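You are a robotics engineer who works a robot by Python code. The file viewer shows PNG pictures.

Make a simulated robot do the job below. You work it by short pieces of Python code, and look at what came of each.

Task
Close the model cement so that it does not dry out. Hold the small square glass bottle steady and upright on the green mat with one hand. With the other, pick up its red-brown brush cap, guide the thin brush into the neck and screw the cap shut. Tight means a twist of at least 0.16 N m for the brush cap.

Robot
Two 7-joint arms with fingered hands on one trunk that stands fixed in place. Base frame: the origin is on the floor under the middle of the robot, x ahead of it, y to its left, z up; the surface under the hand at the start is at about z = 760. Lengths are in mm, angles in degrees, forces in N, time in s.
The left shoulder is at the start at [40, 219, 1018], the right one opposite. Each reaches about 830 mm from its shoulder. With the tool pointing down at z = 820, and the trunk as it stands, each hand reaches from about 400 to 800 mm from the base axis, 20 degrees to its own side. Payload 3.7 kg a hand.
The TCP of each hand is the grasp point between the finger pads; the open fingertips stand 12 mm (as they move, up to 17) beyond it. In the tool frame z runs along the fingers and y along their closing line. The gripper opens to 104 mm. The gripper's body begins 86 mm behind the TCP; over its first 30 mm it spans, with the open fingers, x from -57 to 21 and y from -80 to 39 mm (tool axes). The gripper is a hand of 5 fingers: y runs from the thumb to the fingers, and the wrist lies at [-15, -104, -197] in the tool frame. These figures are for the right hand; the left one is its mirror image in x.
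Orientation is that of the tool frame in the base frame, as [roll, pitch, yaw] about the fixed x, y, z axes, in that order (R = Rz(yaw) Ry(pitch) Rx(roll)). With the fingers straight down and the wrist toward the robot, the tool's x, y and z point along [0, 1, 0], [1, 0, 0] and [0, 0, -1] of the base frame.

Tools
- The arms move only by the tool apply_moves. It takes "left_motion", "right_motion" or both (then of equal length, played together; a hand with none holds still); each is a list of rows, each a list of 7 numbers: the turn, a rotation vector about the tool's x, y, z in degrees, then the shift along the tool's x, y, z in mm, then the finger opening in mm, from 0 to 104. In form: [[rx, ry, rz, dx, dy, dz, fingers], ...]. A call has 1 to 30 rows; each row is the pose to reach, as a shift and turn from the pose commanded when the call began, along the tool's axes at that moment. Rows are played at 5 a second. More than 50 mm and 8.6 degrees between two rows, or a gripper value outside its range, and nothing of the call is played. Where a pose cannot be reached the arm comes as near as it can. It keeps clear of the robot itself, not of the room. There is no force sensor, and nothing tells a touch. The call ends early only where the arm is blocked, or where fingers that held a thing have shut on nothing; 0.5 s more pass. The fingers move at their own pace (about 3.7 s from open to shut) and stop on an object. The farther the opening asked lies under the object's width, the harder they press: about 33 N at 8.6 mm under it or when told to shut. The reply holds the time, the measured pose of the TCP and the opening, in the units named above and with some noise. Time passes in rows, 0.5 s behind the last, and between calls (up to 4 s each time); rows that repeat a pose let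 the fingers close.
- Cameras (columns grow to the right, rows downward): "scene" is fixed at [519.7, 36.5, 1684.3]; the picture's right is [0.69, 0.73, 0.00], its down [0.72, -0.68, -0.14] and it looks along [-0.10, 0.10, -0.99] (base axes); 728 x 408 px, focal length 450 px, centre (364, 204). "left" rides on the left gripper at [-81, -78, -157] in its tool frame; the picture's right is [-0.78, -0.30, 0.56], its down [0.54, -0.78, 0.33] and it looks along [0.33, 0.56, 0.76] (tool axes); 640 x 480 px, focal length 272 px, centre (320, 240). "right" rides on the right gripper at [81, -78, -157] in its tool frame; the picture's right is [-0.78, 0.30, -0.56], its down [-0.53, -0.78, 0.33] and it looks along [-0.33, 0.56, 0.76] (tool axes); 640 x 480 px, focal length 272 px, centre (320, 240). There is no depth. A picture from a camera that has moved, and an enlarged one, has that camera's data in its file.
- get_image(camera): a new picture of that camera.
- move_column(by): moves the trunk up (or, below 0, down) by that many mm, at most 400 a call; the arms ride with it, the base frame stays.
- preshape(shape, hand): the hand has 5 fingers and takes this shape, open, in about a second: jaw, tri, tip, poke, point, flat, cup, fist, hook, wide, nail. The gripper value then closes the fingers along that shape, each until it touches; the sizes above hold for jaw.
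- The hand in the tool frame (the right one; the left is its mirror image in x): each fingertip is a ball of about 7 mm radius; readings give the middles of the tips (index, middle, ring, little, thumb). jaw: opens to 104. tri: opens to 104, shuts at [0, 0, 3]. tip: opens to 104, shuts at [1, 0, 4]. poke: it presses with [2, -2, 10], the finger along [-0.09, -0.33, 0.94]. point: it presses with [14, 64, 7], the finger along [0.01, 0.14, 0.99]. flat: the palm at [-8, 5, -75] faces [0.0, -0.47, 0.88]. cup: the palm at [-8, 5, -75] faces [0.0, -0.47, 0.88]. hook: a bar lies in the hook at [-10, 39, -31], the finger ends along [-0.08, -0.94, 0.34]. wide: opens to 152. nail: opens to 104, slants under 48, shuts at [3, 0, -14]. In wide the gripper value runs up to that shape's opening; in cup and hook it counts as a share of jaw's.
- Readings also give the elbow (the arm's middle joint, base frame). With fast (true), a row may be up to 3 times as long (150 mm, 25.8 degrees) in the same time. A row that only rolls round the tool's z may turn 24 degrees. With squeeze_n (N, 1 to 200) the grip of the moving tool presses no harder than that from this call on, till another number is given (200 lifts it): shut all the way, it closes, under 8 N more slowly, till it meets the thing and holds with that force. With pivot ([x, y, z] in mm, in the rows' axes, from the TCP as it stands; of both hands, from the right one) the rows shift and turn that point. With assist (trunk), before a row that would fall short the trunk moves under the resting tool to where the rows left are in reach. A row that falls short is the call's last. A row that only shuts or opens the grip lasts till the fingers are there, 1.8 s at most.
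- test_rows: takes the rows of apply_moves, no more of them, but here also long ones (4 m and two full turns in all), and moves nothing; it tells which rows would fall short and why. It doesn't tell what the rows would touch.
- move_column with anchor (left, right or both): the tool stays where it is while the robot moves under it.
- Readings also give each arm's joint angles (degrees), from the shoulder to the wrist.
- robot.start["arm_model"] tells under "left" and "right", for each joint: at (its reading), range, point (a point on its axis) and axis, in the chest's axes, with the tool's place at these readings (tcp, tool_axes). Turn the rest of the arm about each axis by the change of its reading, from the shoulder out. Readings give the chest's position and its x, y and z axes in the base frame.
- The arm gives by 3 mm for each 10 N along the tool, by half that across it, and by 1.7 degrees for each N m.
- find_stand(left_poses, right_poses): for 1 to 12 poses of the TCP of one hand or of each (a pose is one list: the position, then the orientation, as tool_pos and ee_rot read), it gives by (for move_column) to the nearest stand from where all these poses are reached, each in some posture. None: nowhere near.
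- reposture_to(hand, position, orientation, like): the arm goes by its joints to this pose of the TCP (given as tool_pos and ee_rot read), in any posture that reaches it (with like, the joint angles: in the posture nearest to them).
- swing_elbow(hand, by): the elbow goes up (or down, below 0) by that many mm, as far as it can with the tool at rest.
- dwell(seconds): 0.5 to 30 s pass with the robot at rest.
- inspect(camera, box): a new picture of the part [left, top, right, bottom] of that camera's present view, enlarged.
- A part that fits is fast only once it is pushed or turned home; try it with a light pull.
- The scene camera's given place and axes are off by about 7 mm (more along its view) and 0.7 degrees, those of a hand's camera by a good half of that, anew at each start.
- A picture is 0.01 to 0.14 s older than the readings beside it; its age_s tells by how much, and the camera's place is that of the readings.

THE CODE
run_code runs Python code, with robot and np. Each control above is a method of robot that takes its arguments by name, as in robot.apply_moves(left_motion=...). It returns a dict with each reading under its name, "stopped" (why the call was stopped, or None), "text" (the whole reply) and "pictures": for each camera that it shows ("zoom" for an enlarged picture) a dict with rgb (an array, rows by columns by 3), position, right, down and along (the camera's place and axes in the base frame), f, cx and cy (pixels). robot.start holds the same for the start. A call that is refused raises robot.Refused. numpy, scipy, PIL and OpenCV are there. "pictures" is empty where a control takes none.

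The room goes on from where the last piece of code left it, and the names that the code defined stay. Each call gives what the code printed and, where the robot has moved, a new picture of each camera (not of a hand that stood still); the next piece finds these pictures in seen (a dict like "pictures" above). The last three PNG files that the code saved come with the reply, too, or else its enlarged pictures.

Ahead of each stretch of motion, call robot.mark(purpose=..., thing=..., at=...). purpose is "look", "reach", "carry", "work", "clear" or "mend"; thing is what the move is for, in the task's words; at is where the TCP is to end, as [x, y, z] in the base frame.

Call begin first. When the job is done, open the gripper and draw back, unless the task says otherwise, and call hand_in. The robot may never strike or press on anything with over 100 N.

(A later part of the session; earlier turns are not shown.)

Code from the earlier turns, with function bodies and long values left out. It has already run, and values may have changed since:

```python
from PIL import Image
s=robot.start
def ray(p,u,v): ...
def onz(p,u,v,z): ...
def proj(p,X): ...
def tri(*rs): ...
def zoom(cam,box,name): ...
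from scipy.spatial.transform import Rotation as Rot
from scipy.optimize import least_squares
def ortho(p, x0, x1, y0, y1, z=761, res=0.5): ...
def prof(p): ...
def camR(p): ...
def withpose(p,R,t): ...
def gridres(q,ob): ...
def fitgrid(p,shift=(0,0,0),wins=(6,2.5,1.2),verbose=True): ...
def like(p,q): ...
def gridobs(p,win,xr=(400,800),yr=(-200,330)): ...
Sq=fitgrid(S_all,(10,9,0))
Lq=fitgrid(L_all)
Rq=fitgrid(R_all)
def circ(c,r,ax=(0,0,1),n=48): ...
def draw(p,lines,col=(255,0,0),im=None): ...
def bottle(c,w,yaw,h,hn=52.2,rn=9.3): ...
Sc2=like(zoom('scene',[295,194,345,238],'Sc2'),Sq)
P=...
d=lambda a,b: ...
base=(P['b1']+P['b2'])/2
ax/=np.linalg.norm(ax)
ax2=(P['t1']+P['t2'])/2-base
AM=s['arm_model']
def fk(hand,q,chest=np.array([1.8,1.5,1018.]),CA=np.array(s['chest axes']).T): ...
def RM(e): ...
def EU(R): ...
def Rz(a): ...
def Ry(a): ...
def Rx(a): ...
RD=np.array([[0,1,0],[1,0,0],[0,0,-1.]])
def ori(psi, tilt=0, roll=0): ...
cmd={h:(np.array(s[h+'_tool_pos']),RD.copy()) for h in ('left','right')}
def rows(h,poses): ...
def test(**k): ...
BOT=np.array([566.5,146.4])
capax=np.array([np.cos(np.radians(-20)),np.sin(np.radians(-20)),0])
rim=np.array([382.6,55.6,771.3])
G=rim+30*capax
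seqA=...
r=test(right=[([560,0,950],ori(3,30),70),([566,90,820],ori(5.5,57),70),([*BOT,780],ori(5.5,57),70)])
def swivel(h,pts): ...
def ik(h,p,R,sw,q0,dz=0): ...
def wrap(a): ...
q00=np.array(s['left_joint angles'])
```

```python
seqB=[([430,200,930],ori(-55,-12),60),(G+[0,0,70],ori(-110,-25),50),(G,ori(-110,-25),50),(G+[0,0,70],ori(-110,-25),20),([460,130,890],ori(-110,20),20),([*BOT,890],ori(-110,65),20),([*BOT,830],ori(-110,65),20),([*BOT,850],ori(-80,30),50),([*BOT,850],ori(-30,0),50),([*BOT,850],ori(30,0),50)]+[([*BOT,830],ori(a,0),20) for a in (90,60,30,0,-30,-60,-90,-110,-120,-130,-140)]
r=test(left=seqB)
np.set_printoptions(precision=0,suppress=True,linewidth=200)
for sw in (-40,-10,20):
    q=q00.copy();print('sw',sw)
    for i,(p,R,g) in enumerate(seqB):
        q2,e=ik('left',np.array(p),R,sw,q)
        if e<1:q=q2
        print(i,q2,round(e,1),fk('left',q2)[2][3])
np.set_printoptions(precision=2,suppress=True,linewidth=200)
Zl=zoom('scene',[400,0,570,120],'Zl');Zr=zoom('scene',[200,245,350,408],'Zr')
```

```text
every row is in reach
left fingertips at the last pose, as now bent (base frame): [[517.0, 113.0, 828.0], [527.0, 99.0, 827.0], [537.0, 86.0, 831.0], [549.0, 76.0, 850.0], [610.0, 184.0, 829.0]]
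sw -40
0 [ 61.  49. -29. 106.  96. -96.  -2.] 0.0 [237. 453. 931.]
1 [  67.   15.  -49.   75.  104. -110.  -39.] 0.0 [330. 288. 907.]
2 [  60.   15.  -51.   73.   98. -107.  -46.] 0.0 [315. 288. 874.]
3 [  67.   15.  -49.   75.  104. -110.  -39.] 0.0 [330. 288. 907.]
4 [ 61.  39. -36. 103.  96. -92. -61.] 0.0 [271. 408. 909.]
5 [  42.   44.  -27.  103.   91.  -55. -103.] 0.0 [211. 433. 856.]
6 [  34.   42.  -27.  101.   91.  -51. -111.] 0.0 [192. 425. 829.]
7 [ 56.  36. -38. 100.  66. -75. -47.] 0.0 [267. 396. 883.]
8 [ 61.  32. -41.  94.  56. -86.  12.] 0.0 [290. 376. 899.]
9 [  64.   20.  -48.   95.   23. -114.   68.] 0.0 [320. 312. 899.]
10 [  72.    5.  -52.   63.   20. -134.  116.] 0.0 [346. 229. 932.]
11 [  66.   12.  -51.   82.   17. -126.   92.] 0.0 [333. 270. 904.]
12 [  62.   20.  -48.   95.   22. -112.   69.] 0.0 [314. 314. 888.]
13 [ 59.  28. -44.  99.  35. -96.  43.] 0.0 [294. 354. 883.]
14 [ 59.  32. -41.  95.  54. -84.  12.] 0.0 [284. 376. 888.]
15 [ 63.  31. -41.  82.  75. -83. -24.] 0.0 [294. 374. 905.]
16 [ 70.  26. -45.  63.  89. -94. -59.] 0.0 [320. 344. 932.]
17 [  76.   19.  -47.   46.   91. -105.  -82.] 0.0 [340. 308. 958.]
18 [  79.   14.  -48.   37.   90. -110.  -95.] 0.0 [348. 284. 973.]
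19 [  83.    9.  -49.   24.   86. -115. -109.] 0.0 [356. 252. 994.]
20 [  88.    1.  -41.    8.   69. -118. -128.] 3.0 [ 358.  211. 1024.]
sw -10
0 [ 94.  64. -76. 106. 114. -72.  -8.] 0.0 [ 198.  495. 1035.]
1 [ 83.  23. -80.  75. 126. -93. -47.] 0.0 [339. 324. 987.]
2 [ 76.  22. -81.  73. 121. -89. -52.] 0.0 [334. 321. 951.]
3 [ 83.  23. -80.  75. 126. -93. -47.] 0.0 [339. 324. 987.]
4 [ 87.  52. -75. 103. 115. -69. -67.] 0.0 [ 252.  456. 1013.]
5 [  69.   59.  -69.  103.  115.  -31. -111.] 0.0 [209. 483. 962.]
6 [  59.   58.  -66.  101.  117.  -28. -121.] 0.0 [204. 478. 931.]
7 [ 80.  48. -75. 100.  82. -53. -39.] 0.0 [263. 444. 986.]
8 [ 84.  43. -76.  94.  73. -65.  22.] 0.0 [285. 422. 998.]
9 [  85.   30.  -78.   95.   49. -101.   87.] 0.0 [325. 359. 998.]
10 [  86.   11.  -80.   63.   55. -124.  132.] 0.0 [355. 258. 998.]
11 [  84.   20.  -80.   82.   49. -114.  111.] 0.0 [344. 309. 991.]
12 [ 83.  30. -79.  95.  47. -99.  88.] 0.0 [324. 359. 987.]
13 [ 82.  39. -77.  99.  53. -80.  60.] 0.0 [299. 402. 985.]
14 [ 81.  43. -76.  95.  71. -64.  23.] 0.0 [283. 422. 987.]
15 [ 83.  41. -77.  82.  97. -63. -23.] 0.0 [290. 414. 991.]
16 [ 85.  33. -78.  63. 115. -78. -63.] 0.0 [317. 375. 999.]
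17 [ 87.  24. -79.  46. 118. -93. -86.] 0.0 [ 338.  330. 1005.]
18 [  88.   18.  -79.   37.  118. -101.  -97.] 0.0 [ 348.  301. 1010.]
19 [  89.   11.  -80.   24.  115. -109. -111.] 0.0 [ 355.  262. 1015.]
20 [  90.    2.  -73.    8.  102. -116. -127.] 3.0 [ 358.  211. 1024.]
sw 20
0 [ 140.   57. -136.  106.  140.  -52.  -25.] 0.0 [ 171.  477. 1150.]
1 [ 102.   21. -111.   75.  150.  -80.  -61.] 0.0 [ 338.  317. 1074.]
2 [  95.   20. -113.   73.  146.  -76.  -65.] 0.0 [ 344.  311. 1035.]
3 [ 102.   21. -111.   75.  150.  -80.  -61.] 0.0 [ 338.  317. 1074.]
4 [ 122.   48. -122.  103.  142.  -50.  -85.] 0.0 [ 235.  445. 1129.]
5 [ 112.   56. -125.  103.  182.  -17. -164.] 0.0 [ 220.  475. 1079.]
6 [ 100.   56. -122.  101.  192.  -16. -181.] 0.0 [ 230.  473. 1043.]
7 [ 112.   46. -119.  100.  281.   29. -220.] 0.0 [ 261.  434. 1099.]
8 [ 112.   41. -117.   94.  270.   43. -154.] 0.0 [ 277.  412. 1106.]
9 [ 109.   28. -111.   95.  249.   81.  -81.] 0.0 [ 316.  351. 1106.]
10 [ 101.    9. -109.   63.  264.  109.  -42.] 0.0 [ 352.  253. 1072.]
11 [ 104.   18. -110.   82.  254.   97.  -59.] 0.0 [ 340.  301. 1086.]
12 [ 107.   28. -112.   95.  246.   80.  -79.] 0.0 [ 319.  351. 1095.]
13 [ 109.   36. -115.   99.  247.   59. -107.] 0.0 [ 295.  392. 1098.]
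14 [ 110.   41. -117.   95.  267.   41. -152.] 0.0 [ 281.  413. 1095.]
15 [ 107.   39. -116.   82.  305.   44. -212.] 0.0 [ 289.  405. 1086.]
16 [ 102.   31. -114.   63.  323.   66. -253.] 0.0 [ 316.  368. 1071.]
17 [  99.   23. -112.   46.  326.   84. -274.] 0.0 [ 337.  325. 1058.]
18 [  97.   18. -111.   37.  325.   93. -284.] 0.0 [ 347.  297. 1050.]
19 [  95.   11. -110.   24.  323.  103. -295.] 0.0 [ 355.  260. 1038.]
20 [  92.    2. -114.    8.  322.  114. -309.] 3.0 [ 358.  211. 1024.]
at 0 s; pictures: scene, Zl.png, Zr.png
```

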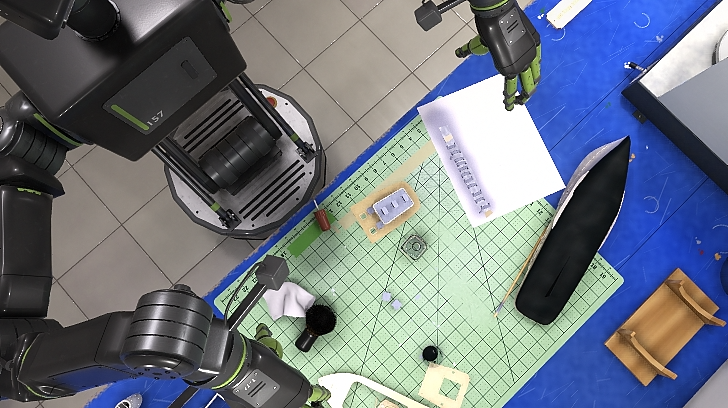

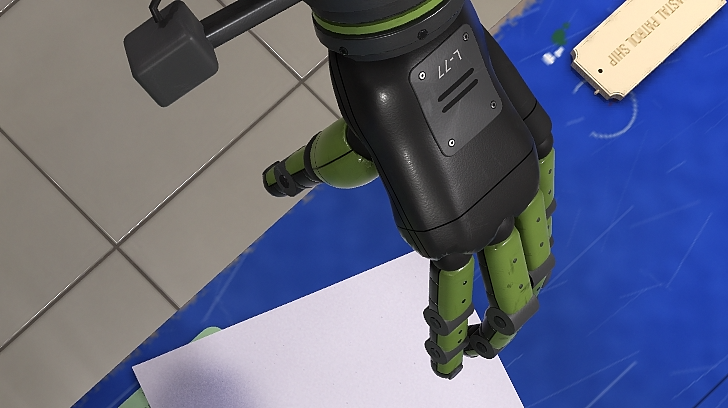

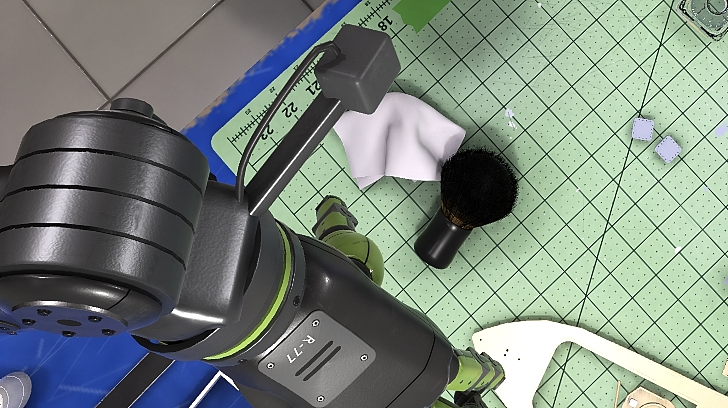

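```python
robot.mark(purpose='reach',thing='brush cap',at=[406,47,772])
r=robot.preshape(shape='tri',hand='left');print(r['text'])
log=[s,r]
Zl=zoom('scene',[400,0,570,120],'Zl')
```

```text
time: 0.9
left_tool_pos: [439.8, 393.9, 991.0]
left_ee_rot: [-179.9, 0.1, 90.1]
left_finger_gap: 102.1
left_shape: tri
left_fingertips: [[-8.0, 57.7, 3.6], [8.9, 59.0, 3.3], [25.2, -7.0, -50.0], [36.0, -8.3, -55.4], [-0.5, -59.0, 2.3]]
left_joint angles: [60.5, 65.6, -14.8, 108.6, 71.5, -106.6, 24.1]
left_elbow: [169.1, 507.6, 969.8]
right_tool_pos: [555.4, -112.5, 1066.3]
right_ee_rot: [180.0, 0.2, 89.9]
right_finger_gap: 103.8
right_shape: jaw
right_fingertips: [[5.2, 58.1, 3.7], [-11.5, 59.6, 4.2], [-27.8, 58.6, 0.1], [-43.5, 57.6, -18.9], [0.4, -58.7, 2.1]]
right_joint angles: [107.3, 26.1, -68.2, 82.4, -109.5, 99.8, -128.8]
right_elbow: [319.8, -342.6, 1111.4]
trunk travel left (down, up): [-255.0, 216.0]
chest position: [1.7, 1.5, 1018.0]
chest axes: [[1.0, 0.0, -0.0015], [0.0, 1.0, -0.0013], [0.0015, 0.0013, 1.0]]
at 1 s; pictures: scene, Zl.png
```

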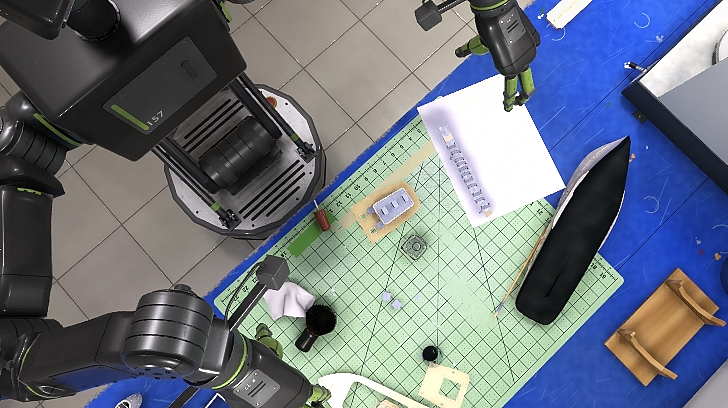

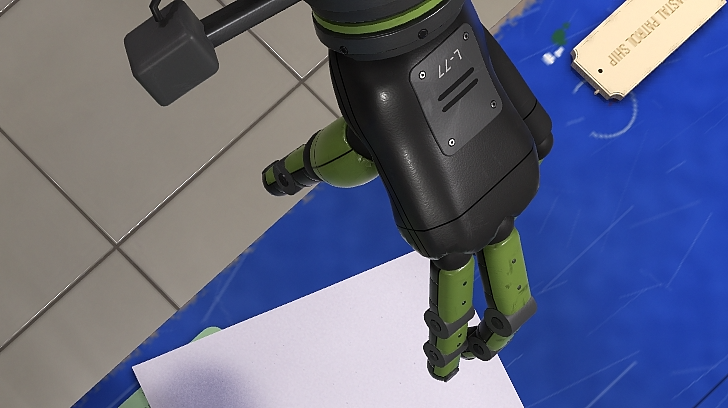

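```python
from scipy.interpolate import PchipInterpolator
def path(keys,n=None,vmax=36,wmax=7.8,ramp=0.25):
    # keys: rows of [x,y,z,psi,tilt,roll,grip], the first is the present pose; optional 8th: time share
    K=np.array(keys,float)
    if K.shape[1]==8: t=K[:,7];K=K[:,:7]
    else:
        d=np.maximum(np.linalg.norm(np.diff(K[:,:3],axis=0),axis=1)/vmax,np.linalg.norm(np.diff(K[:,3:6],axis=0),axis=1)/wmax)+1e-3
        t=np.r_[0,np.cumsum(d)]/d.sum()
    f=PchipInterpolator(t,K,axis=0)
    def mk(n):
        u=(np.arange(n)+.5)/n;v=np.minimum(1,np.minimum(u,1-u)/ramp+0.15) if ramp>0 else np.ones(n)
        return [(k[:3],ori(*k[3:6]),k[6]) for k in f(np.r_[0,np.cumsum(v)/v.sum()])]
    if n is None:
        for n in range(1,60):
            P=mk(n)
            if all(np.linalg.norm(a[0]-b[0])<=vmax and Rot.from_matrix(a[1].T@b[1]).magnitude()*180/np.pi<=wmax for a,b in zip(P,P[1:])): break
    return mk(n)[1:]
def show(r,hs=('left','right')):
    print('t',r['time'],'stopped',r['stopped'])
    for h in hs:
        p,R=cmd[h];Rm=RM(r[h+'_ee_rot'])
        print(h,r[h+'_tool_pos'],r[h+'_ee_rot'],'gap',r[h+'_finger_gap'],'| err',np.array(r[h+'_tool_pos'])-p,Rot.from_matrix(Rm@R.T).as_rotvec(degrees=True))
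        print('  tips',r[h+'_fingertips'],'q',r[h+'_joint angles'],'elbow',r[h+'_elbow'])
    print('chest',r['chest position'])
def go(left=None,right=None,**kw):
    a={}
    if left is not None:a['left_motion']=rows('left',left)
    if right is not None:a['right_motion']=rows('right',right)
    r=robot.apply_moves(**a,**kw);log.append(r)
    for h,v in (('left',left),('right',right)):
        if v is not None:
            cmd[h]=(np.array(v[-1][0],float),v[-1][1]) if not r['stopped'] else (np.array(r[h+'_tool_pos']),RM(r[h+'_ee_rot']))
    show(r)
    if r['stopped']: print(r['text'])
    return r
cmd['left']=(np.array([439.9,393.9,990.9]),RM([-179.9,0.1,90.1]))
cmd['right']=(np.array([555.35,-112.55,1066.35]),RM([180,0.2,89.9]))
calib=[('left',s,Lq),('right',s,Rq)]
G=rim+26.5*capax;print(G)
hov=G+[0,0,40]
Pl=path([[*cmd['left'][0],0,0,0,103,0],[415,130,900,-75,-15,0,66,0.66],[*hov,-110,-25,0,50,1]])
print(len(Pl))
robot.mark(purpose='reach',thing='brush cap',at=[float(v) for v in G])
r=go(left=Pl);print(r['pictures'].keys())
```

```text
[407.5   46.54 771.3 ]
19
t 5.8 stopped None
left [405.4, 45.0, 812.5] [-180.0, 24.9, -20.4] gap 49.7 | err [-2.1  -1.54  1.2 ] [-0.03 -0.09 -0.4 ]
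  tips [[-9.0, 32.1, 3.6], [9.0, 31.7, 4.0], [24.4, -7.1, -54.2], [36.4, -8.2, -61.6], [-0.5, -33.2, 3.2]] q [67.6, 19.1, -58.4, 76.8, 107.7, -103.1, -42.0] elbow [326.6, 305.7, 915.6]
right [555.8, -112.7, 1065.6] [180.0, 0.1, 89.9] gap 103.8 | err [ 0.45 -0.15 -0.75] [ 0.1 -0.  -0. ]
  tips [[5.2, 58.1, 3.7], [-11.5, 59.6, 4.2], [-27.8, 58.6, 0.1], [-43.5, 57.6, -18.9], [0.4, -58.7, 2.1]] q [107.3, 26.2, -68.2, 82.6, -109.5, 99.9, -128.7] elbow [315.9, -344.2, 1113.7]
chest [2.2, -0.6, 1016.9]
dict_keys([])
at 6 s; pictures: scene, left
```

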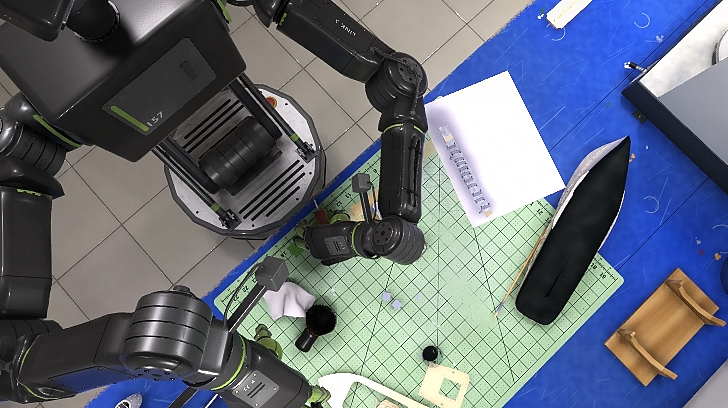

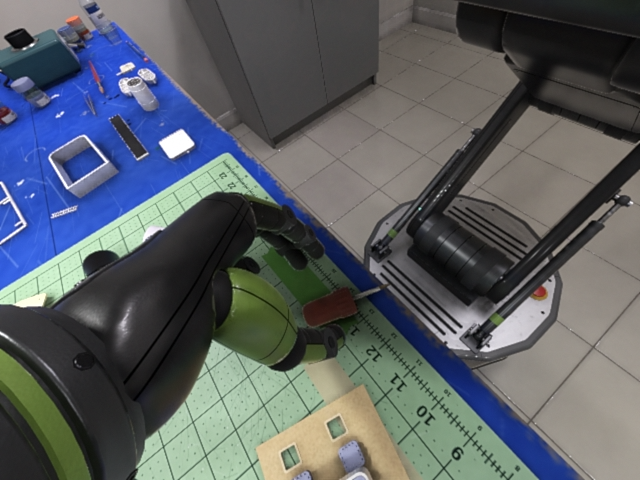

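```python
def meas(h,r=None):
    r=r or log[-1];return np.array(r[h+'_tool_pos']),RM(r[h+'_ee_rot'])
def tips(h,r=None):
    r=r or log[-1];p,R=meas(h,r);return np.array(r[h+'_fingertips'])@R.T+p
HE={'left':(np.array([-0.52,0.24,-0.46]),np.array([2.06,-2.08,-1.5])),'right':(np.array([.12,.01,-.26]),np.array([-.4,-1.8,-3.43]))}
def corr(h,p):
    R=camR(p);return withpose(p,R@Rot.from_rotvec(HE[h][0],degrees=True).as_matrix(),p['position']+R@HE[h][1])
def fitcam(h,p,**k):
    q=fitgrid(corr(h,p),**k);q['nomR']=camR(p);q['nomt']=np.array(p['position']);return q
L1=fitcam('left',zoom('left',[0,120,520,480],'t'))
R1=fitcam('right',robot.get_image(camera='right')['pictures']['right'])
calib+=[('left',r,L1),('right',r,R1)]
def balls(p,C,r=7): return [circ(c,r,c-p['position']) for c in C]
def capw(rim,ax,p=None):
    return [circ(rim,11.4,ax),circ(rim+14*ax,11.4,ax),circ(rim+38*ax,9.8,ax),[rim-35*ax,rim+43*ax]]
T=tips('left')
a=like(zoom('left',[250,200,410,380],'t'),L1);Lc1=a
b=like(zoom('scene',[270,185,380,265],'t'),Sq);Sc1=b
c=like(zoom('right',[0,330,160,450],'t'),R1);Rc1=c
for n,p in zip('abc',(a,b,c)): Image.fromarray(draw(p,balls(p,T)+capw(rim,capax),(255,255,0))).save(n+'.png')
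```

```text
212 med res 0.036 drot [-0.01 -0.02 -0.05] dt [-1.01  3.52  0.85] | in cam [0.   0.01 0.05] [ 2.76  1.15 -2.28]
1190 med res 0.084 drot [ 0.11 -0.07 -0.1 ] dt [-0.01 -0.76 -0.17] | in cam [ 0.04 -0.01  0.16] [0.49 0.47 0.38]
at 6 s; pictures: a.png, b.png, c.png
```

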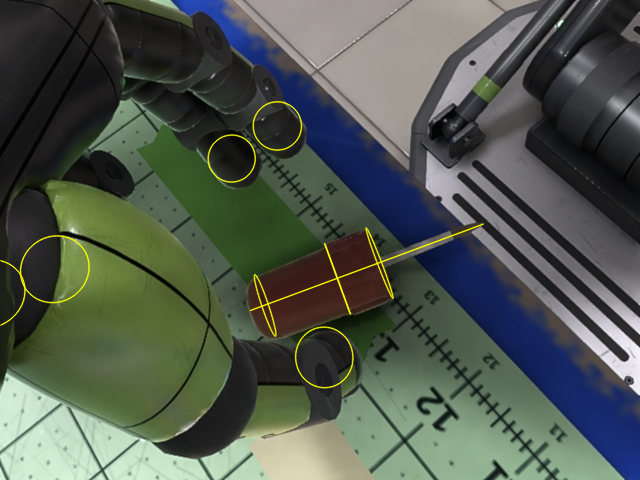

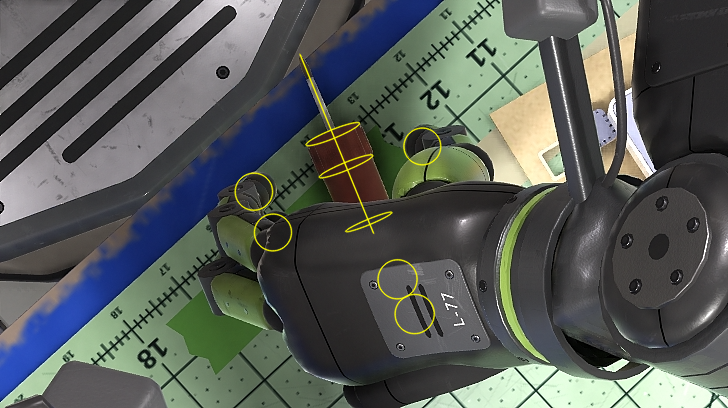

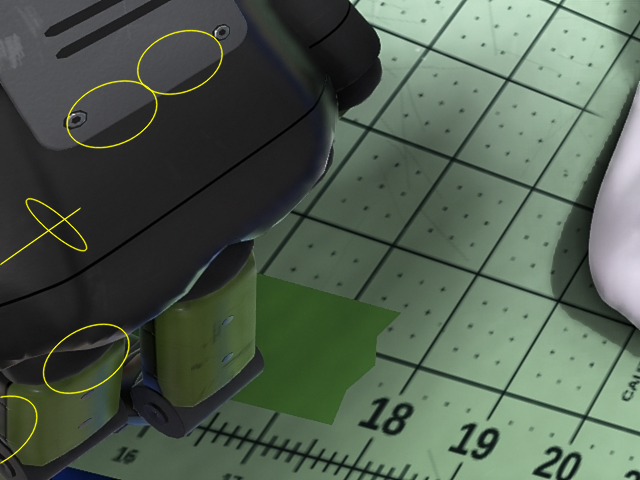

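```python
tipobs=[(Lc1,L1,tips('left')[0],(279,131)),(Lc1,L1,tips('left')[1],(233,162))]
C0=np.array([560,140,760.])
def solvecal(verbose=True):
    global DEL,DYAW
    def f(x):
        d,yaw=x[:3],x[3];E={'left':x[4:10],'right':x[10:16]};res=[]
        for h,r,q in calib:
            e=E[h];Rn=q['nomR'];Rt=Rn@Rot.from_rotvec(e[:3],degrees=True).as_matrix();tt=q['nomt']+Rn@e[3:]
            res+=list((Rz(yaw)@(q['position']-C0)+C0+d-tt)/0.4)
            res+=list(Rot.from_matrix(Rt.T@Rz(yaw)@camR(q)).as_rotvec(degrees=True)/0.1)
        for p,q,X,uv in tipobs:
            e=E['left'];Rn=q['nomR'];pp=withpose(p,Rn@Rot.from_rotvec(e[:3],degrees=True).as_matrix(),q['nomt']+Rn@e[3:])
            res+=list((proj(pp,X)-uv)/4)
        for e in E.values(): res+=list(e[:3]/0.4)+list(e[3:]/3.0)
        res+=[d[2]/3]
        return np.array(res)
    o=least_squares(f,np.zeros(16));x=o.x;sd=np.sqrt(np.diag(np.linalg.inv(o.jac.T@o.jac)))
    DEL,DYAW=x[:3],x[3];HE['left']=(x[4:7],x[7:10]);HE['right']=(x[10:13],x[13:16])
    if verbose: print('DEL',DEL,'+-',sd[:3],'yaw',DYAW,HE,'\nres',o.fun[:6*len(calib)].reshape(-1,6),o.fun[6*len(calib):])
solvecal()
def m2b(X): return (np.array(X,float)-C0)@Rz(DYAW).T+C0+DEL
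def b2m(X): return (np.array(X,float)-C0-DEL)@Rz(DYAW)+C0
def corr(h,p):
    R=camR(p);return withpose(p,Rz(-DYAW)@R@Rot.from_rotvec(HE[h][0],degrees=True).as_matrix(),b2m(p['position']+R@HE[h][1]))
a=like(zoom('left',[270,205,350,275],'t'),L1);b=like(zoom('left',[280,310,360,380],'t'),L1)
Image.fromarray(np.hstack([draw(p,balls(p,b2m(T)),(255,255,0)) for p in (a,b)])).save('a.png')
print('brush tip',tri(ray(Sc2,294,16),ray(Lc1,484,224)))
```

```text
DEL [-0.86 -2.18 -1.33] +- [0.39 0.69 1.08] yaw -0.07404507819297494 {'left': (array([-0.48,  0.26, -0.37]), array([ 4.44, -2.06, -1.47])), 'right': (array([ 0.09,  0.03, -0.12]), array([ 0.39,  0.81, -2.11]))} 
res [[ 0.17 -0.22  0.06  0.02 -0.02 -0.41]
 [-0.02  0.94  0.25 -0.15  0.06 -0.85]
 [-0.1   0.22 -0.07 -0.25  0.29  0.18]
 [-0.06 -0.95 -0.18  0.21 -0.05  0.77]] [-0.15 -0.13 -0.17  0.33 -1.2   0.66 -0.91  1.48 -0.69 -0.49  0.24  0.07 -0.3   0.13  0.27 -0.7  -0.44]
brush tip (array([349.71,  67.51, 771.02]), [0.16125727177187482, 0.1612572717719373])
at 6 s; pictures: t.png, a.png
```

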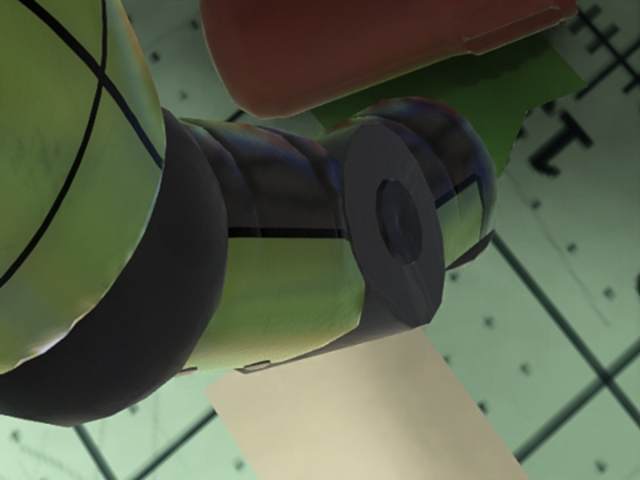

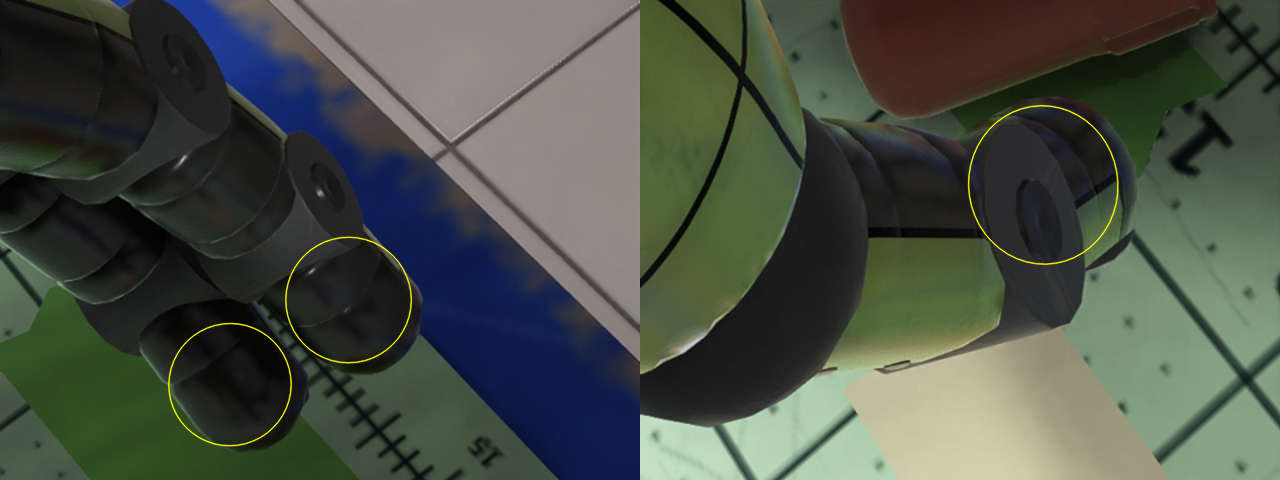

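```python
def sync(h): cmd[h]=meas(h)
def ang(R):
    o=least_squares(lambda a:Rot.from_matrix(ori(*a).T@R).as_rotvec(),[np.degrees(np.arctan2(R[1,1],R[0,1])),np.degrees(np.arctan2(R[2,0],-R[2,2])),0]);return o.x
def key(h,g): return [*cmd[h][0],*ang(cmd[h][1]),g]
sync('left');print(key('left',50))
Gb=m2b(rim+28*capax);Gb[2]=774.8;print(Gb)
Pl=path([key('left',50),[*Gb,-110,-22,0,40]],n=6,ramp=0.4)
r=go(left=Pl)
a=zoom('left',[230,210,370,315],'a')
```

```text
[np.float64(405.4), np.float64(45.0), np.float64(812.5), np.float64(-110.4), np.float64(-24.900000000000006), np.float64(0.0), 50]
[407.93  44.04 774.8 ]
t 7.3 stopped None
left [407.9, 43.7, 775.7] [179.7, 22.4, -19.9] gap 40.8 | err [-0.03 -0.34  0.9 ] [-0.12  0.47  0.21]
  tips [[-9.0, 28.4, 3.9], [8.1, 26.7, 3.2], [24.4, -7.1, -54.2], [36.0, -8.4, -60.9], [-0.5, -28.8, 2.9]] q [64.0, 20.0, -59.1, 77.5, 104.0, -99.5, -46.0] elbow [315.1, 313.0, 893.6]
right [554.4, -112.6, 1065.4] [180.0, 0.1, 89.9] gap 103.8 | err [-0.95 -0.05 -0.95] [ 0.1 -0.  -0. ]
  tips [[5.2, 58.1, 3.7], [-11.5, 59.6, 4.2], [-27.8, 58.6, 0.1], [-43.5, 57.6, -18.9], [0.4, -58.7, 2.1]] q [107.3, 26.2, -68.2, 82.6, -109.5, 99.9, -128.7] elbow [315.9, -344.2, 1113.7]
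chest [2.3, 0.1, 1018.0]
at 7 s; pictures: scene, left, a.png
```

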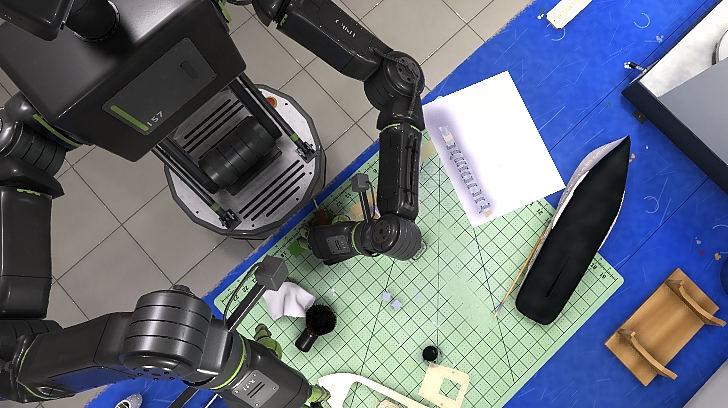

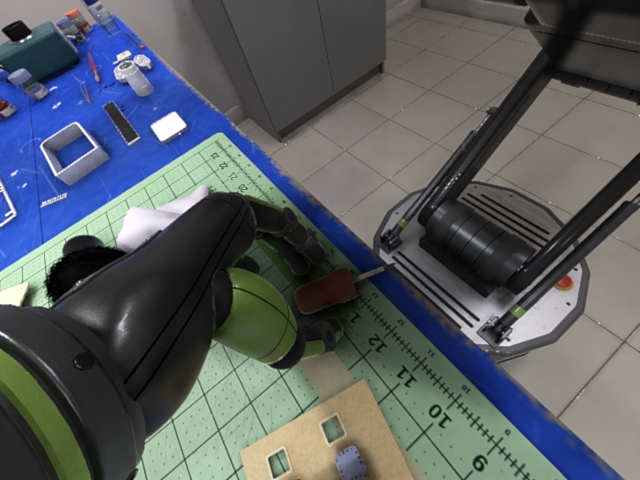

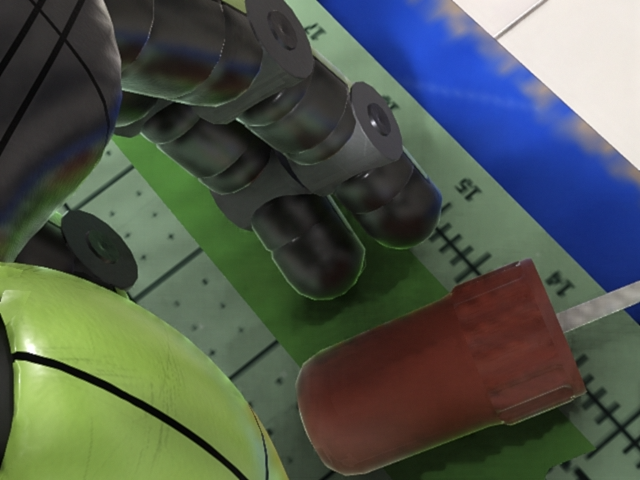

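```python
L2=fitcam('left',zoom('left',[0,120,520,480],'t'));calib+=[('left',r,L2)]
R2=fitcam('right',robot.get_image(camera='right')['pictures']['right']);calib+=[('right',r,R2)]
solvecal()
T=b2m(tips('left'));print(T)
a=like(zoom('left',[250,220,410,360],'t'),L2);b=like(zoom('scene',[285,195,355,255],'t'),Sq)
for n,p in zip('ab',(a,b)):
    im=(255*(p['rgb']/255.)**0.6).astype(np.uint8)
    Image.fromarray(draw(p,balls(p,T[[0,1,4]])+capw(rim,capax),(255,255,0),im)).save(n+'.png')
```

```text
185 med res 0.025 drot [ 0.07  0.02 -0.13] dt [ 0.41 -0.12 -0.76] | in cam [-0.01  0.12  0.09] [-0.22  0.56  0.62]
1211 med res 0.083 drot [ 0.15  0.03 -0.04] dt [ 0.16 -0.17 -1.21] | in cam [-0.   -0.12  0.1 ] [-0.49  0.37  1.06]
DEL [-0.89 -1.98 -1.04] +- [0.35 0.68 1.05] yaw -0.044727339509311924 {'left': (array([-0.49,  0.29, -0.36]), array([ 4.33, -1.93, -1.56])), 'right': (array([ 0.11, -0.02, -0.11]), array([ 0.29,  0.7 , -2.  ]))} 
res [[ 0.17 -0.3   0.59 -0.04 -0.39 -0.7 ]
 [-0.15  1.09  1.26 -0.13  0.45 -1.17]
 [-0.61  0.41  0.61 -0.2  -0.13 -0.13]
 [-0.18 -0.8   0.82  0.22  0.34  0.45]
 [ 0.51 -0.11 -1.22 -0.1   0.79  0.6 ]
 [ 0.27 -0.29 -2.01 -0.02 -0.8   0.65]] [-0.13 -0.28 -0.14  0.19 -1.22  0.73 -0.9   1.44 -0.64 -0.52  0.27 -0.06 -0.27  0.1   0.23 -0.67 -0.35]
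[[390.04  22.14 776.7 ]
 [405.73  18.28 770.82]
 [452.    37.83 817.51]
 [464.94  34.58 819.28]
 [417.11  73.18 774.11]]
at 7 s; pictures: t.png, a.png, b.png
```

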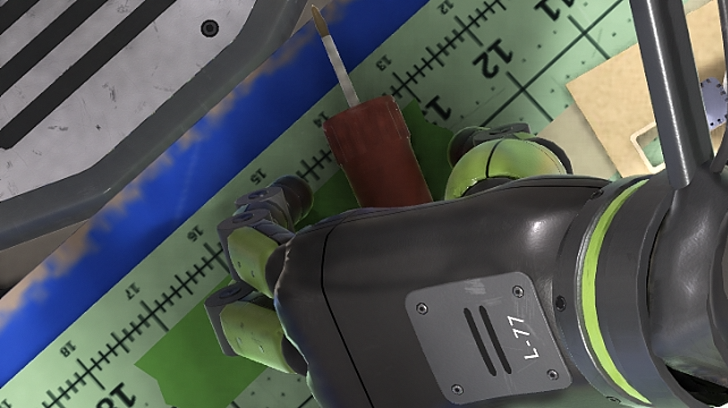

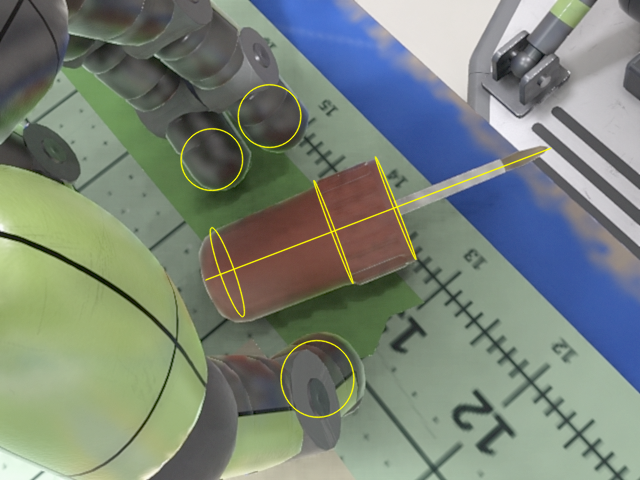

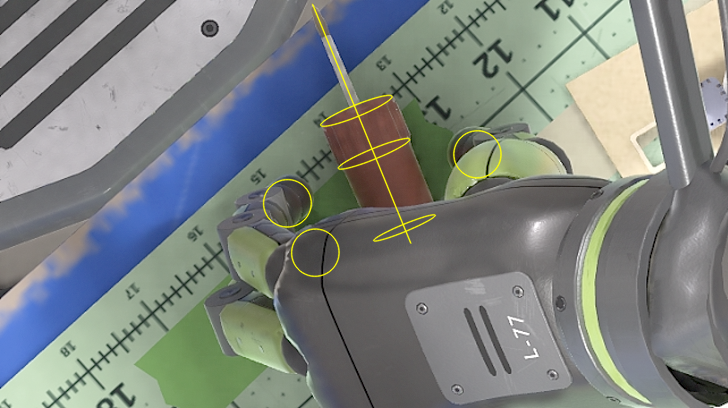

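```python
p,R=cmd['left'];p=p+[0,0,-1.0]
r=go(left=[(p,R,28),(p,R,0)],squeeze_n=14)
a=zoom('left',[250,220,410,360],'t');Image.fromarray((255*(a['rgb']/255.)**0.6).astype(np.uint8)).save('t.png')
```

```text
t 8.8 stopped None
left [408.0, 43.8, 776.4] [179.6, 22.0, -20.1] gap 22.7 | err [ 0.07 -0.24  2.6 ] [-0.35  0.13  0.05]
  tips [[-7.6, 16.8, 3.1], [8.7, 17.6, 2.7], [25.0, -6.9, -62.8], [36.9, -7.3, -68.0], [-0.2, -12.7, 1.4]] q [64.0, 20.0, -59.1, 77.8, 103.9, -99.3, -46.1] elbow [316.2, 312.7, 893.2]
right [554.6, -112.9, 1065.2] [180.0, 0.1, 89.9] gap 103.8 | err [-0.75 -0.35 -1.15] [ 0.1 -0.  -0. ]
  tips [[5.2, 58.1, 3.7], [-11.5, 59.6, 4.2], [-27.8, 58.6, 0.1], [-43.5, 57.6, -18.9], [0.4, -58.7, 2.1]] q [107.3, 26.1, -68.2, 82.5, -109.5, 99.8, -128.7] elbow [317.1, -345.2, 1114.8]
chest [2.3, -0.3, 1017.9]
at 9 s; pictures: scene, left, t.png
```

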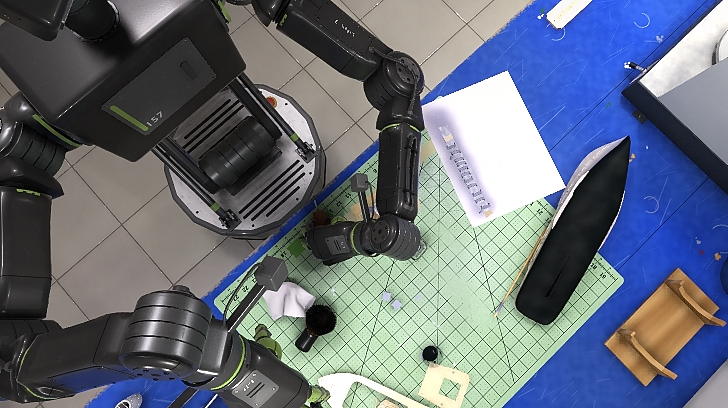

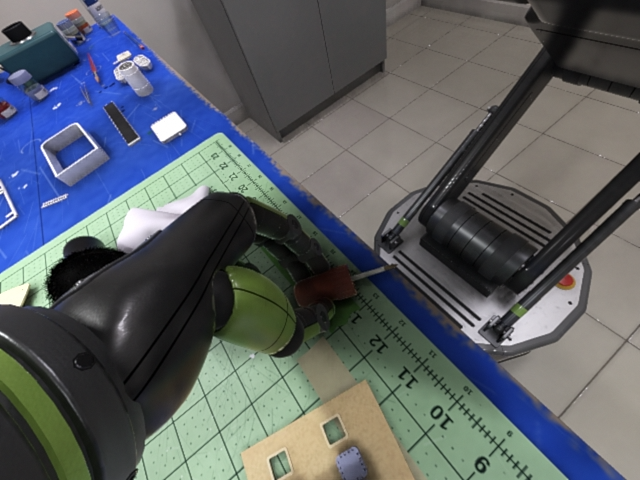

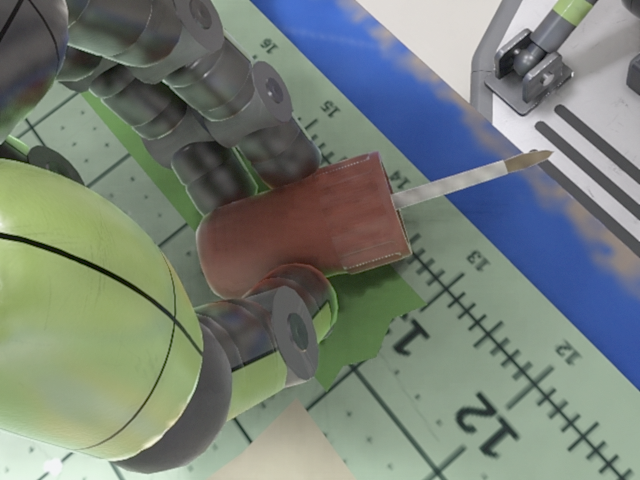

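```python
robot.mark(purpose='reach',thing='glass bottle',at=[566,144,782])
r=robot.preshape(shape='tri',hand='right');log.append(r);show(r)
a0=zoom('left',[250,220,410,360],'t')
robot.mark(purpose='carry',thing='brush cap',at=[562,146,832])
p,R=cmd['left']
r=go(left=[(p+[0,0,5],R,0),(p+[0,0,15],R,0),(p+[1,1,32],ori(-110,-20),0)])
a=zoom('left',[250,220,410,360],'t');Image.fromarray((255*(np.hstack([a0['rgb'],a['rgb']])/255.)**0.6).astype(np.uint8)).save('t.png')
```

```text
t 9.7 stopped None
left [408.4, 43.5, 776.4] [179.9, 22.0, -19.8] gap 21.2 | err [ 0.47 -0.54  2.6 ] [-0.09  0.03  0.24]
  tips [[-9.3, 15.9, 4.1], [8.7, 17.6, 2.7], [24.7, -6.1, -65.1], [37.2, -4.8, -69.7], [0.3, -13.3, 1.4]] q [64.0, 20.0, -59.1, 77.7, 103.8, -99.3, -46.0] elbow [317.2, 310.9, 893.0]
right [554.9, -113.0, 1065.0] [180.0, 0.1, 89.8] gap 102.3 | err [-0.45 -0.45 -1.35] [ 0.1 -0.  -0.1]
  tips [[9.1, 58.2, 3.8], [-8.1, 58.5, 3.9], [-25.2, -6.8, -53.3], [-36.0, -8.3, -56.5], [0.4, -58.7, 2.1]] q [107.3, 26.1, -68.2, 82.5, -109.5, 99.8, -128.7] elbow [317.1, -345.2, 1114.8]
chest [2.5, -0.3, 1017.9]
t 10.8 stopped None
left [410.3, 45.7, 806.3] [-179.8, 20.1, -19.7] gap 17.0 | err [1.37 0.66 0.5 ] [0.21 0.03 0.23]
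  tips [[-8.9, 14.7, 4.0], [8.0, 17.2, 3.8], [25.2, -4.4, -66.1], [37.2, -4.8, -69.7], [-0.7, -14.7, 3.1]] q [66.2, 20.9, -57.3, 80.6, 104.8, -100.5, -43.4] elbow [319.9, 315.0, 909.0]
right [555.6, -113.5, 1065.6] [180.0, 0.1, 89.9] gap 102.3 | err [ 0.25 -0.95 -0.75] [ 0.1 -0.  -0. ]
  tips [[9.1, 58.2, 3.8], [-8.1, 58.5, 3.9], [-24.9, -7.5, -54.8], [-36.8, -8.2, -61.9], [0.4, -59.6, 1.7]] q [107.3, 26.2, -68.2, 82.6, -109.5, 99.9, -128.7] elbow [317.0, -345.2, 1115.6]
chest [1.5, -0.7, 1017.6]
at 11 s; pictures: scene, left, t.png
```

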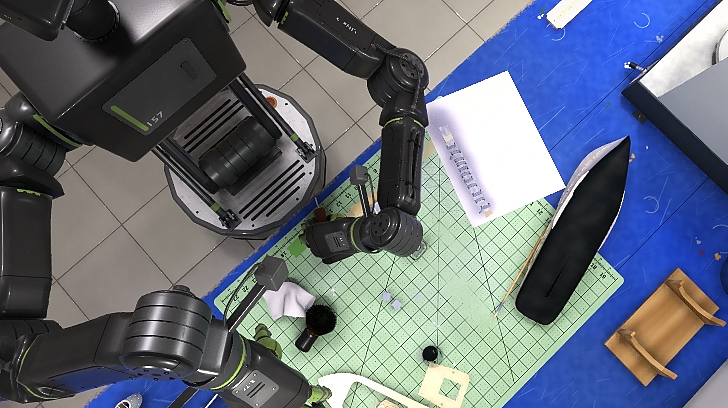

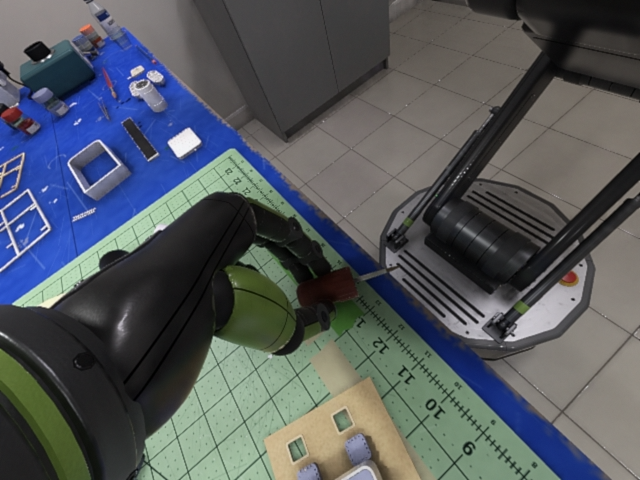

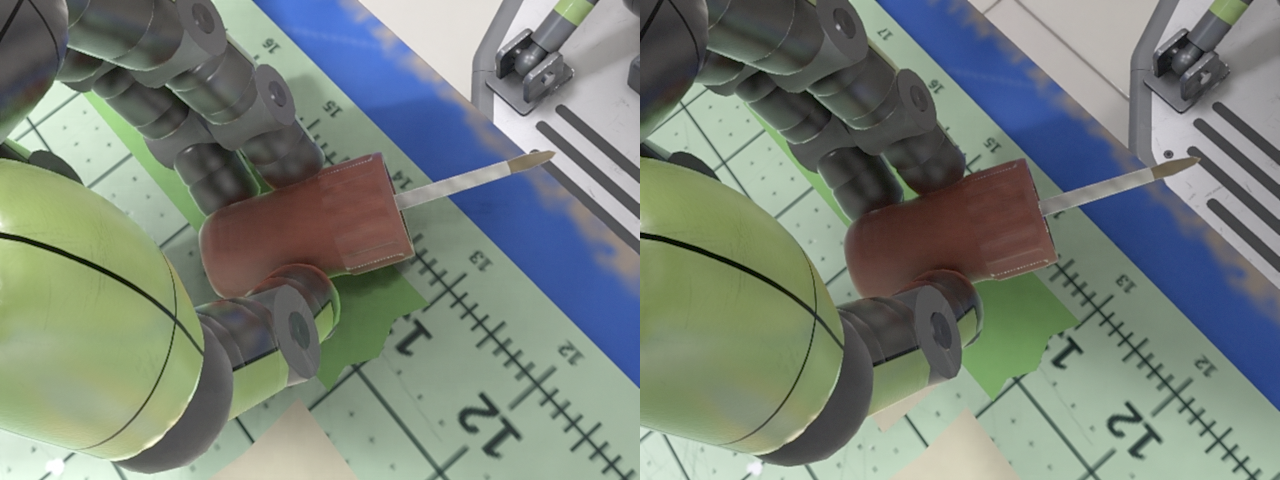

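```python
L3=fitcam('left',zoom('left',[0,120,520,480],'t'));calib+=[('left',r,L3)]
La3=like(a,L3)
Sa3=like(zoom('scene',[288,186,356,240],'t'),Sq)
def bright(p,g=0.6): return (255*(p['rgb']/255.)**g).astype(np.uint8)
T=b2m(tips('left'));print(T)
Image.fromarray(draw(Sa3,balls(Sa3,T[[0,1,4]]),(255,255,0),bright(Sa3))).save('a.png')
Image.fromarray(draw(La3,balls(La3,T[[0,1,4]]),(255,255,0),bright(La3))).save('b.png')
import os;os.remove('t.png')
```

```text
214 med res 0.039 drot [ 0.01  0.03 -0.04] dt [0.27 0.14 0.34] | in cam [0.02 0.05 0.02] [-0.21  0.09 -0.39]
[[397.14  37.01 806.59]
 [411.3   29.3  800.96]
 [456.34  35.89 860.76]
 [468.25  32.04 860.02]
 [414.6   61.99 804.71]]
at 11 s; pictures: a.png, b.png
```

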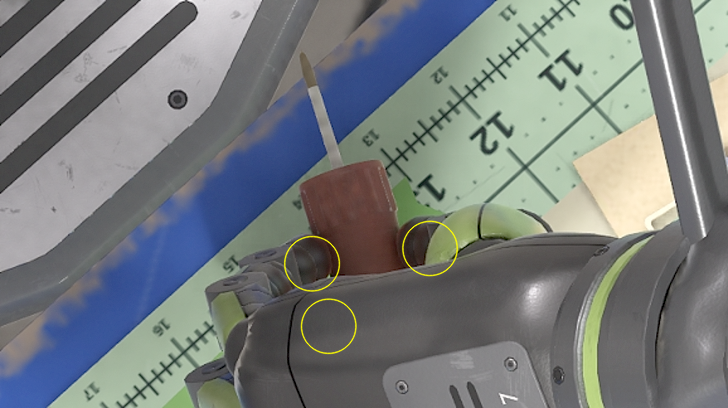

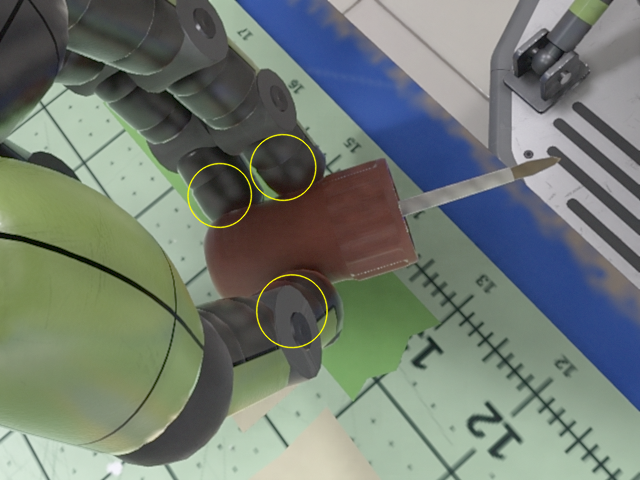

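```python
tp,e1=tri(ray(Sa3,302,52),ray(La3,561,158))
fe,e2=tri(ray(Sa3,312,87),ray(La3,513,174))
rm,e3=tri(ray(Sa3,341,174),ray(La3,401,210))
print(tp,e1,fe,e2,rm,e3,np.linalg.norm(tp-rm),np.linalg.norm(tp-fe))
pL,RL=meas('left')
u=(rm-tp)/np.linalg.norm(rm-tp);print('axis',u,'tool',RL.T@u,'rim tool',RL.T@(m2b(rm)-pL),'tip tool',RL.T@(m2b(tp)-pL))
for t in T[[0,1,4]]:
    d=t-rm;print(d@u,d-u*(d@u),np.linalg.norm(d-u*(d@u)))
capT=(RL.T@(m2b(rm)-pL),RL.T@u)
def spheres(h,p,R,g):
    S=[((85,-85,-166),19),((70,-90,-174),9),((55,-94,-181),9),((40,-98,-188),9),((75,-103,-190),6),((50,-112,-200),6),
       ((-15,-104,-197),55),((-15,-71,-153),46),((-15,-42,-114),40),((0,-10,-95),24),((-35,-10,-92),23),((5,18,-78),18),((-17,20,-80),18),((-42,14,-72),16),
       ((5,-25-g/5,-70),20),((0,-g/2-16,-28),10),((0,-g/2-7,3),8),((8,g/2+7,3.6),8),((-9,g/2+7,3.6),8),((12,g/4+36,-38),10),((-10,g/4+42,-36),10),((10,g/2+20,-14),9),((-10,g/2+22,-12),9),
       ((-27,12,-30),10),((-42,8,-33),9),((-26,-12,-38),9),((-39,-16,-44),9)]
    C=np.array([c for c,_ in S],float)
    if h=='left':C[:,0]*=-1
    return C@R.T+p,np.array([q for _,q in S])
def clear(a,b):
    A,ra=spheres('left',*a);B,rb=spheres('right',*b)
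    D=np.linalg.norm(A[:,None]-B[None],axis=2)-ra[:,None]-rb[None];i=np.unravel_index(D.argmin(),D.shape);return round(float(D.min()),1),tuple(map(int,i))
Bb=m2b([*BOT,760]);print(Bb)
for th,ro in ((50,0),(50,6),(52,8),(55,5),(55,8)):
    H=(Bb+[0,0,22.5],ori(5.5,th,ro),44);C,rr=spheres('right',*H)
    print(th,ro,'lowest',(C[:,2]-rr).min()-Bb[2],'tips h',C[15:18,2]-Bb[2],[min(clear((Bb+[0,0,76],ori(a,0,lr),20),H) for a in range(-130,100,5)) for lr in (0,-5,-10)])
```

```text
[352.32  72.49 798.34] [0.3725499273545032, 0.37254992735447334] [361.19  68.11 797.32] [0.010572105499976968, 0.010572105499993977] [383.65  58.26 798.03] [0.12264870564279477, 0.12264870564273318] 34.405717466462804 9.941449583291298
axis [ 0.91 -0.41 -0.01] tool [ 0.94  0.08 -0.33] rim tool [-24.6   -0.73  18.92] tip tool [-56.91  -3.55  30.41]
20.991767744832828 [ -5.62 -12.57   8.76] 16.321957909153507
37.13257316892888 [ -6.15 -13.61   3.28] 15.293337933565516
26.579102459154814 [ 6.76 14.72  6.94] 17.615673911703418
[565.62 144.42 758.96]
50 0 lowest 2.5381245086587114 tips h [40.5  20.57 26.31] [(-12.6, (7, 0)), (-0.9, (20, 9)), (-5.8, (20, 9))]
50 6 lowest 3.4344025157014357 tips h [36.43 17.55 29.32] [(-0.7, (22, 11)), (-2.5, (22, 11)), (-4.1, (20, 9))]
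52 8 lowest 1.9581322541561121 tips h [34.28 16.63 30.58] [(1.3, (22, 11)), (-0.6, (22, 11)), (-2.0, (22, 11))]
55 5 lowest -1.2202252831625628 tips h [35.19 18.26 29.5 ] [(5.8, (22, 11)), (3.8, (22, 11)), (2.1, (22, 11))]
55 8 lowest -0.7123637475440319 tips h [33.12 16.76 30.98] [(5.1, (22, 11)), (3.0, (22, 11)), (1.4, (22, 11))]
at 11 s; pictures: none, as the robot has not moved
```

```python
tool=lambda X,h='left',r=None:meas(h,r)[1].T@(m2b(X)-meas(h,r)[0])
for n,sv,lv in (('iPIP',(222,290),(203,20)),('iDIP',(262,257),(278,100)),('tIP',(500,208),(300,330))):
    X,e=tri(ray(Sa3,*sv),ray(La3,*lv));print(n,tool(X),e)
Sh=like(zoom('scene',[275,165,445,290],'t'),Sq)
R3=fitcam('right',robot.get_image(camera='right')['pictures']['right'])
Rh=like(zoom('right',[0,180,330,480],'t'),R3);Lh=like(zoom('left',[100,150,420,390],'t'),L3)
C,rr=spheres('left',pL,RL,17);C=b2m(C)
for n,p in zip('abc',(Sh,Rh,Lh)):
    Image.fromarray(draw(p,[circ(c,q,c-p['position']) for i,(c,q) in enumerate(zip(C,rr)) if (c-p['position'])@p['along']>q+25],(255,255,0),bright(p))).save(n+'.png')
os.remove('t.png')
```

```text
iPIP [-17.81  35.87 -25.68] [0.3433090812592894, 0.3433090812592284]
iDIP [-16.87  25.11  -3.24] [0.3276017044278507, 0.3276017044279093]
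tIP [-13.48 -32.52 -26.56] [4.355105554571015, 4.355105554570991]
1206 med res 0.088 drot [ 0.01 -0.04  0.01] dt [-0.58  1.41 -0.77] | in cam [0.04 0.01 0.01] [-1.7  -0.05 -0.21]
at 11 s; pictures: a.png, b.png, c.png
```

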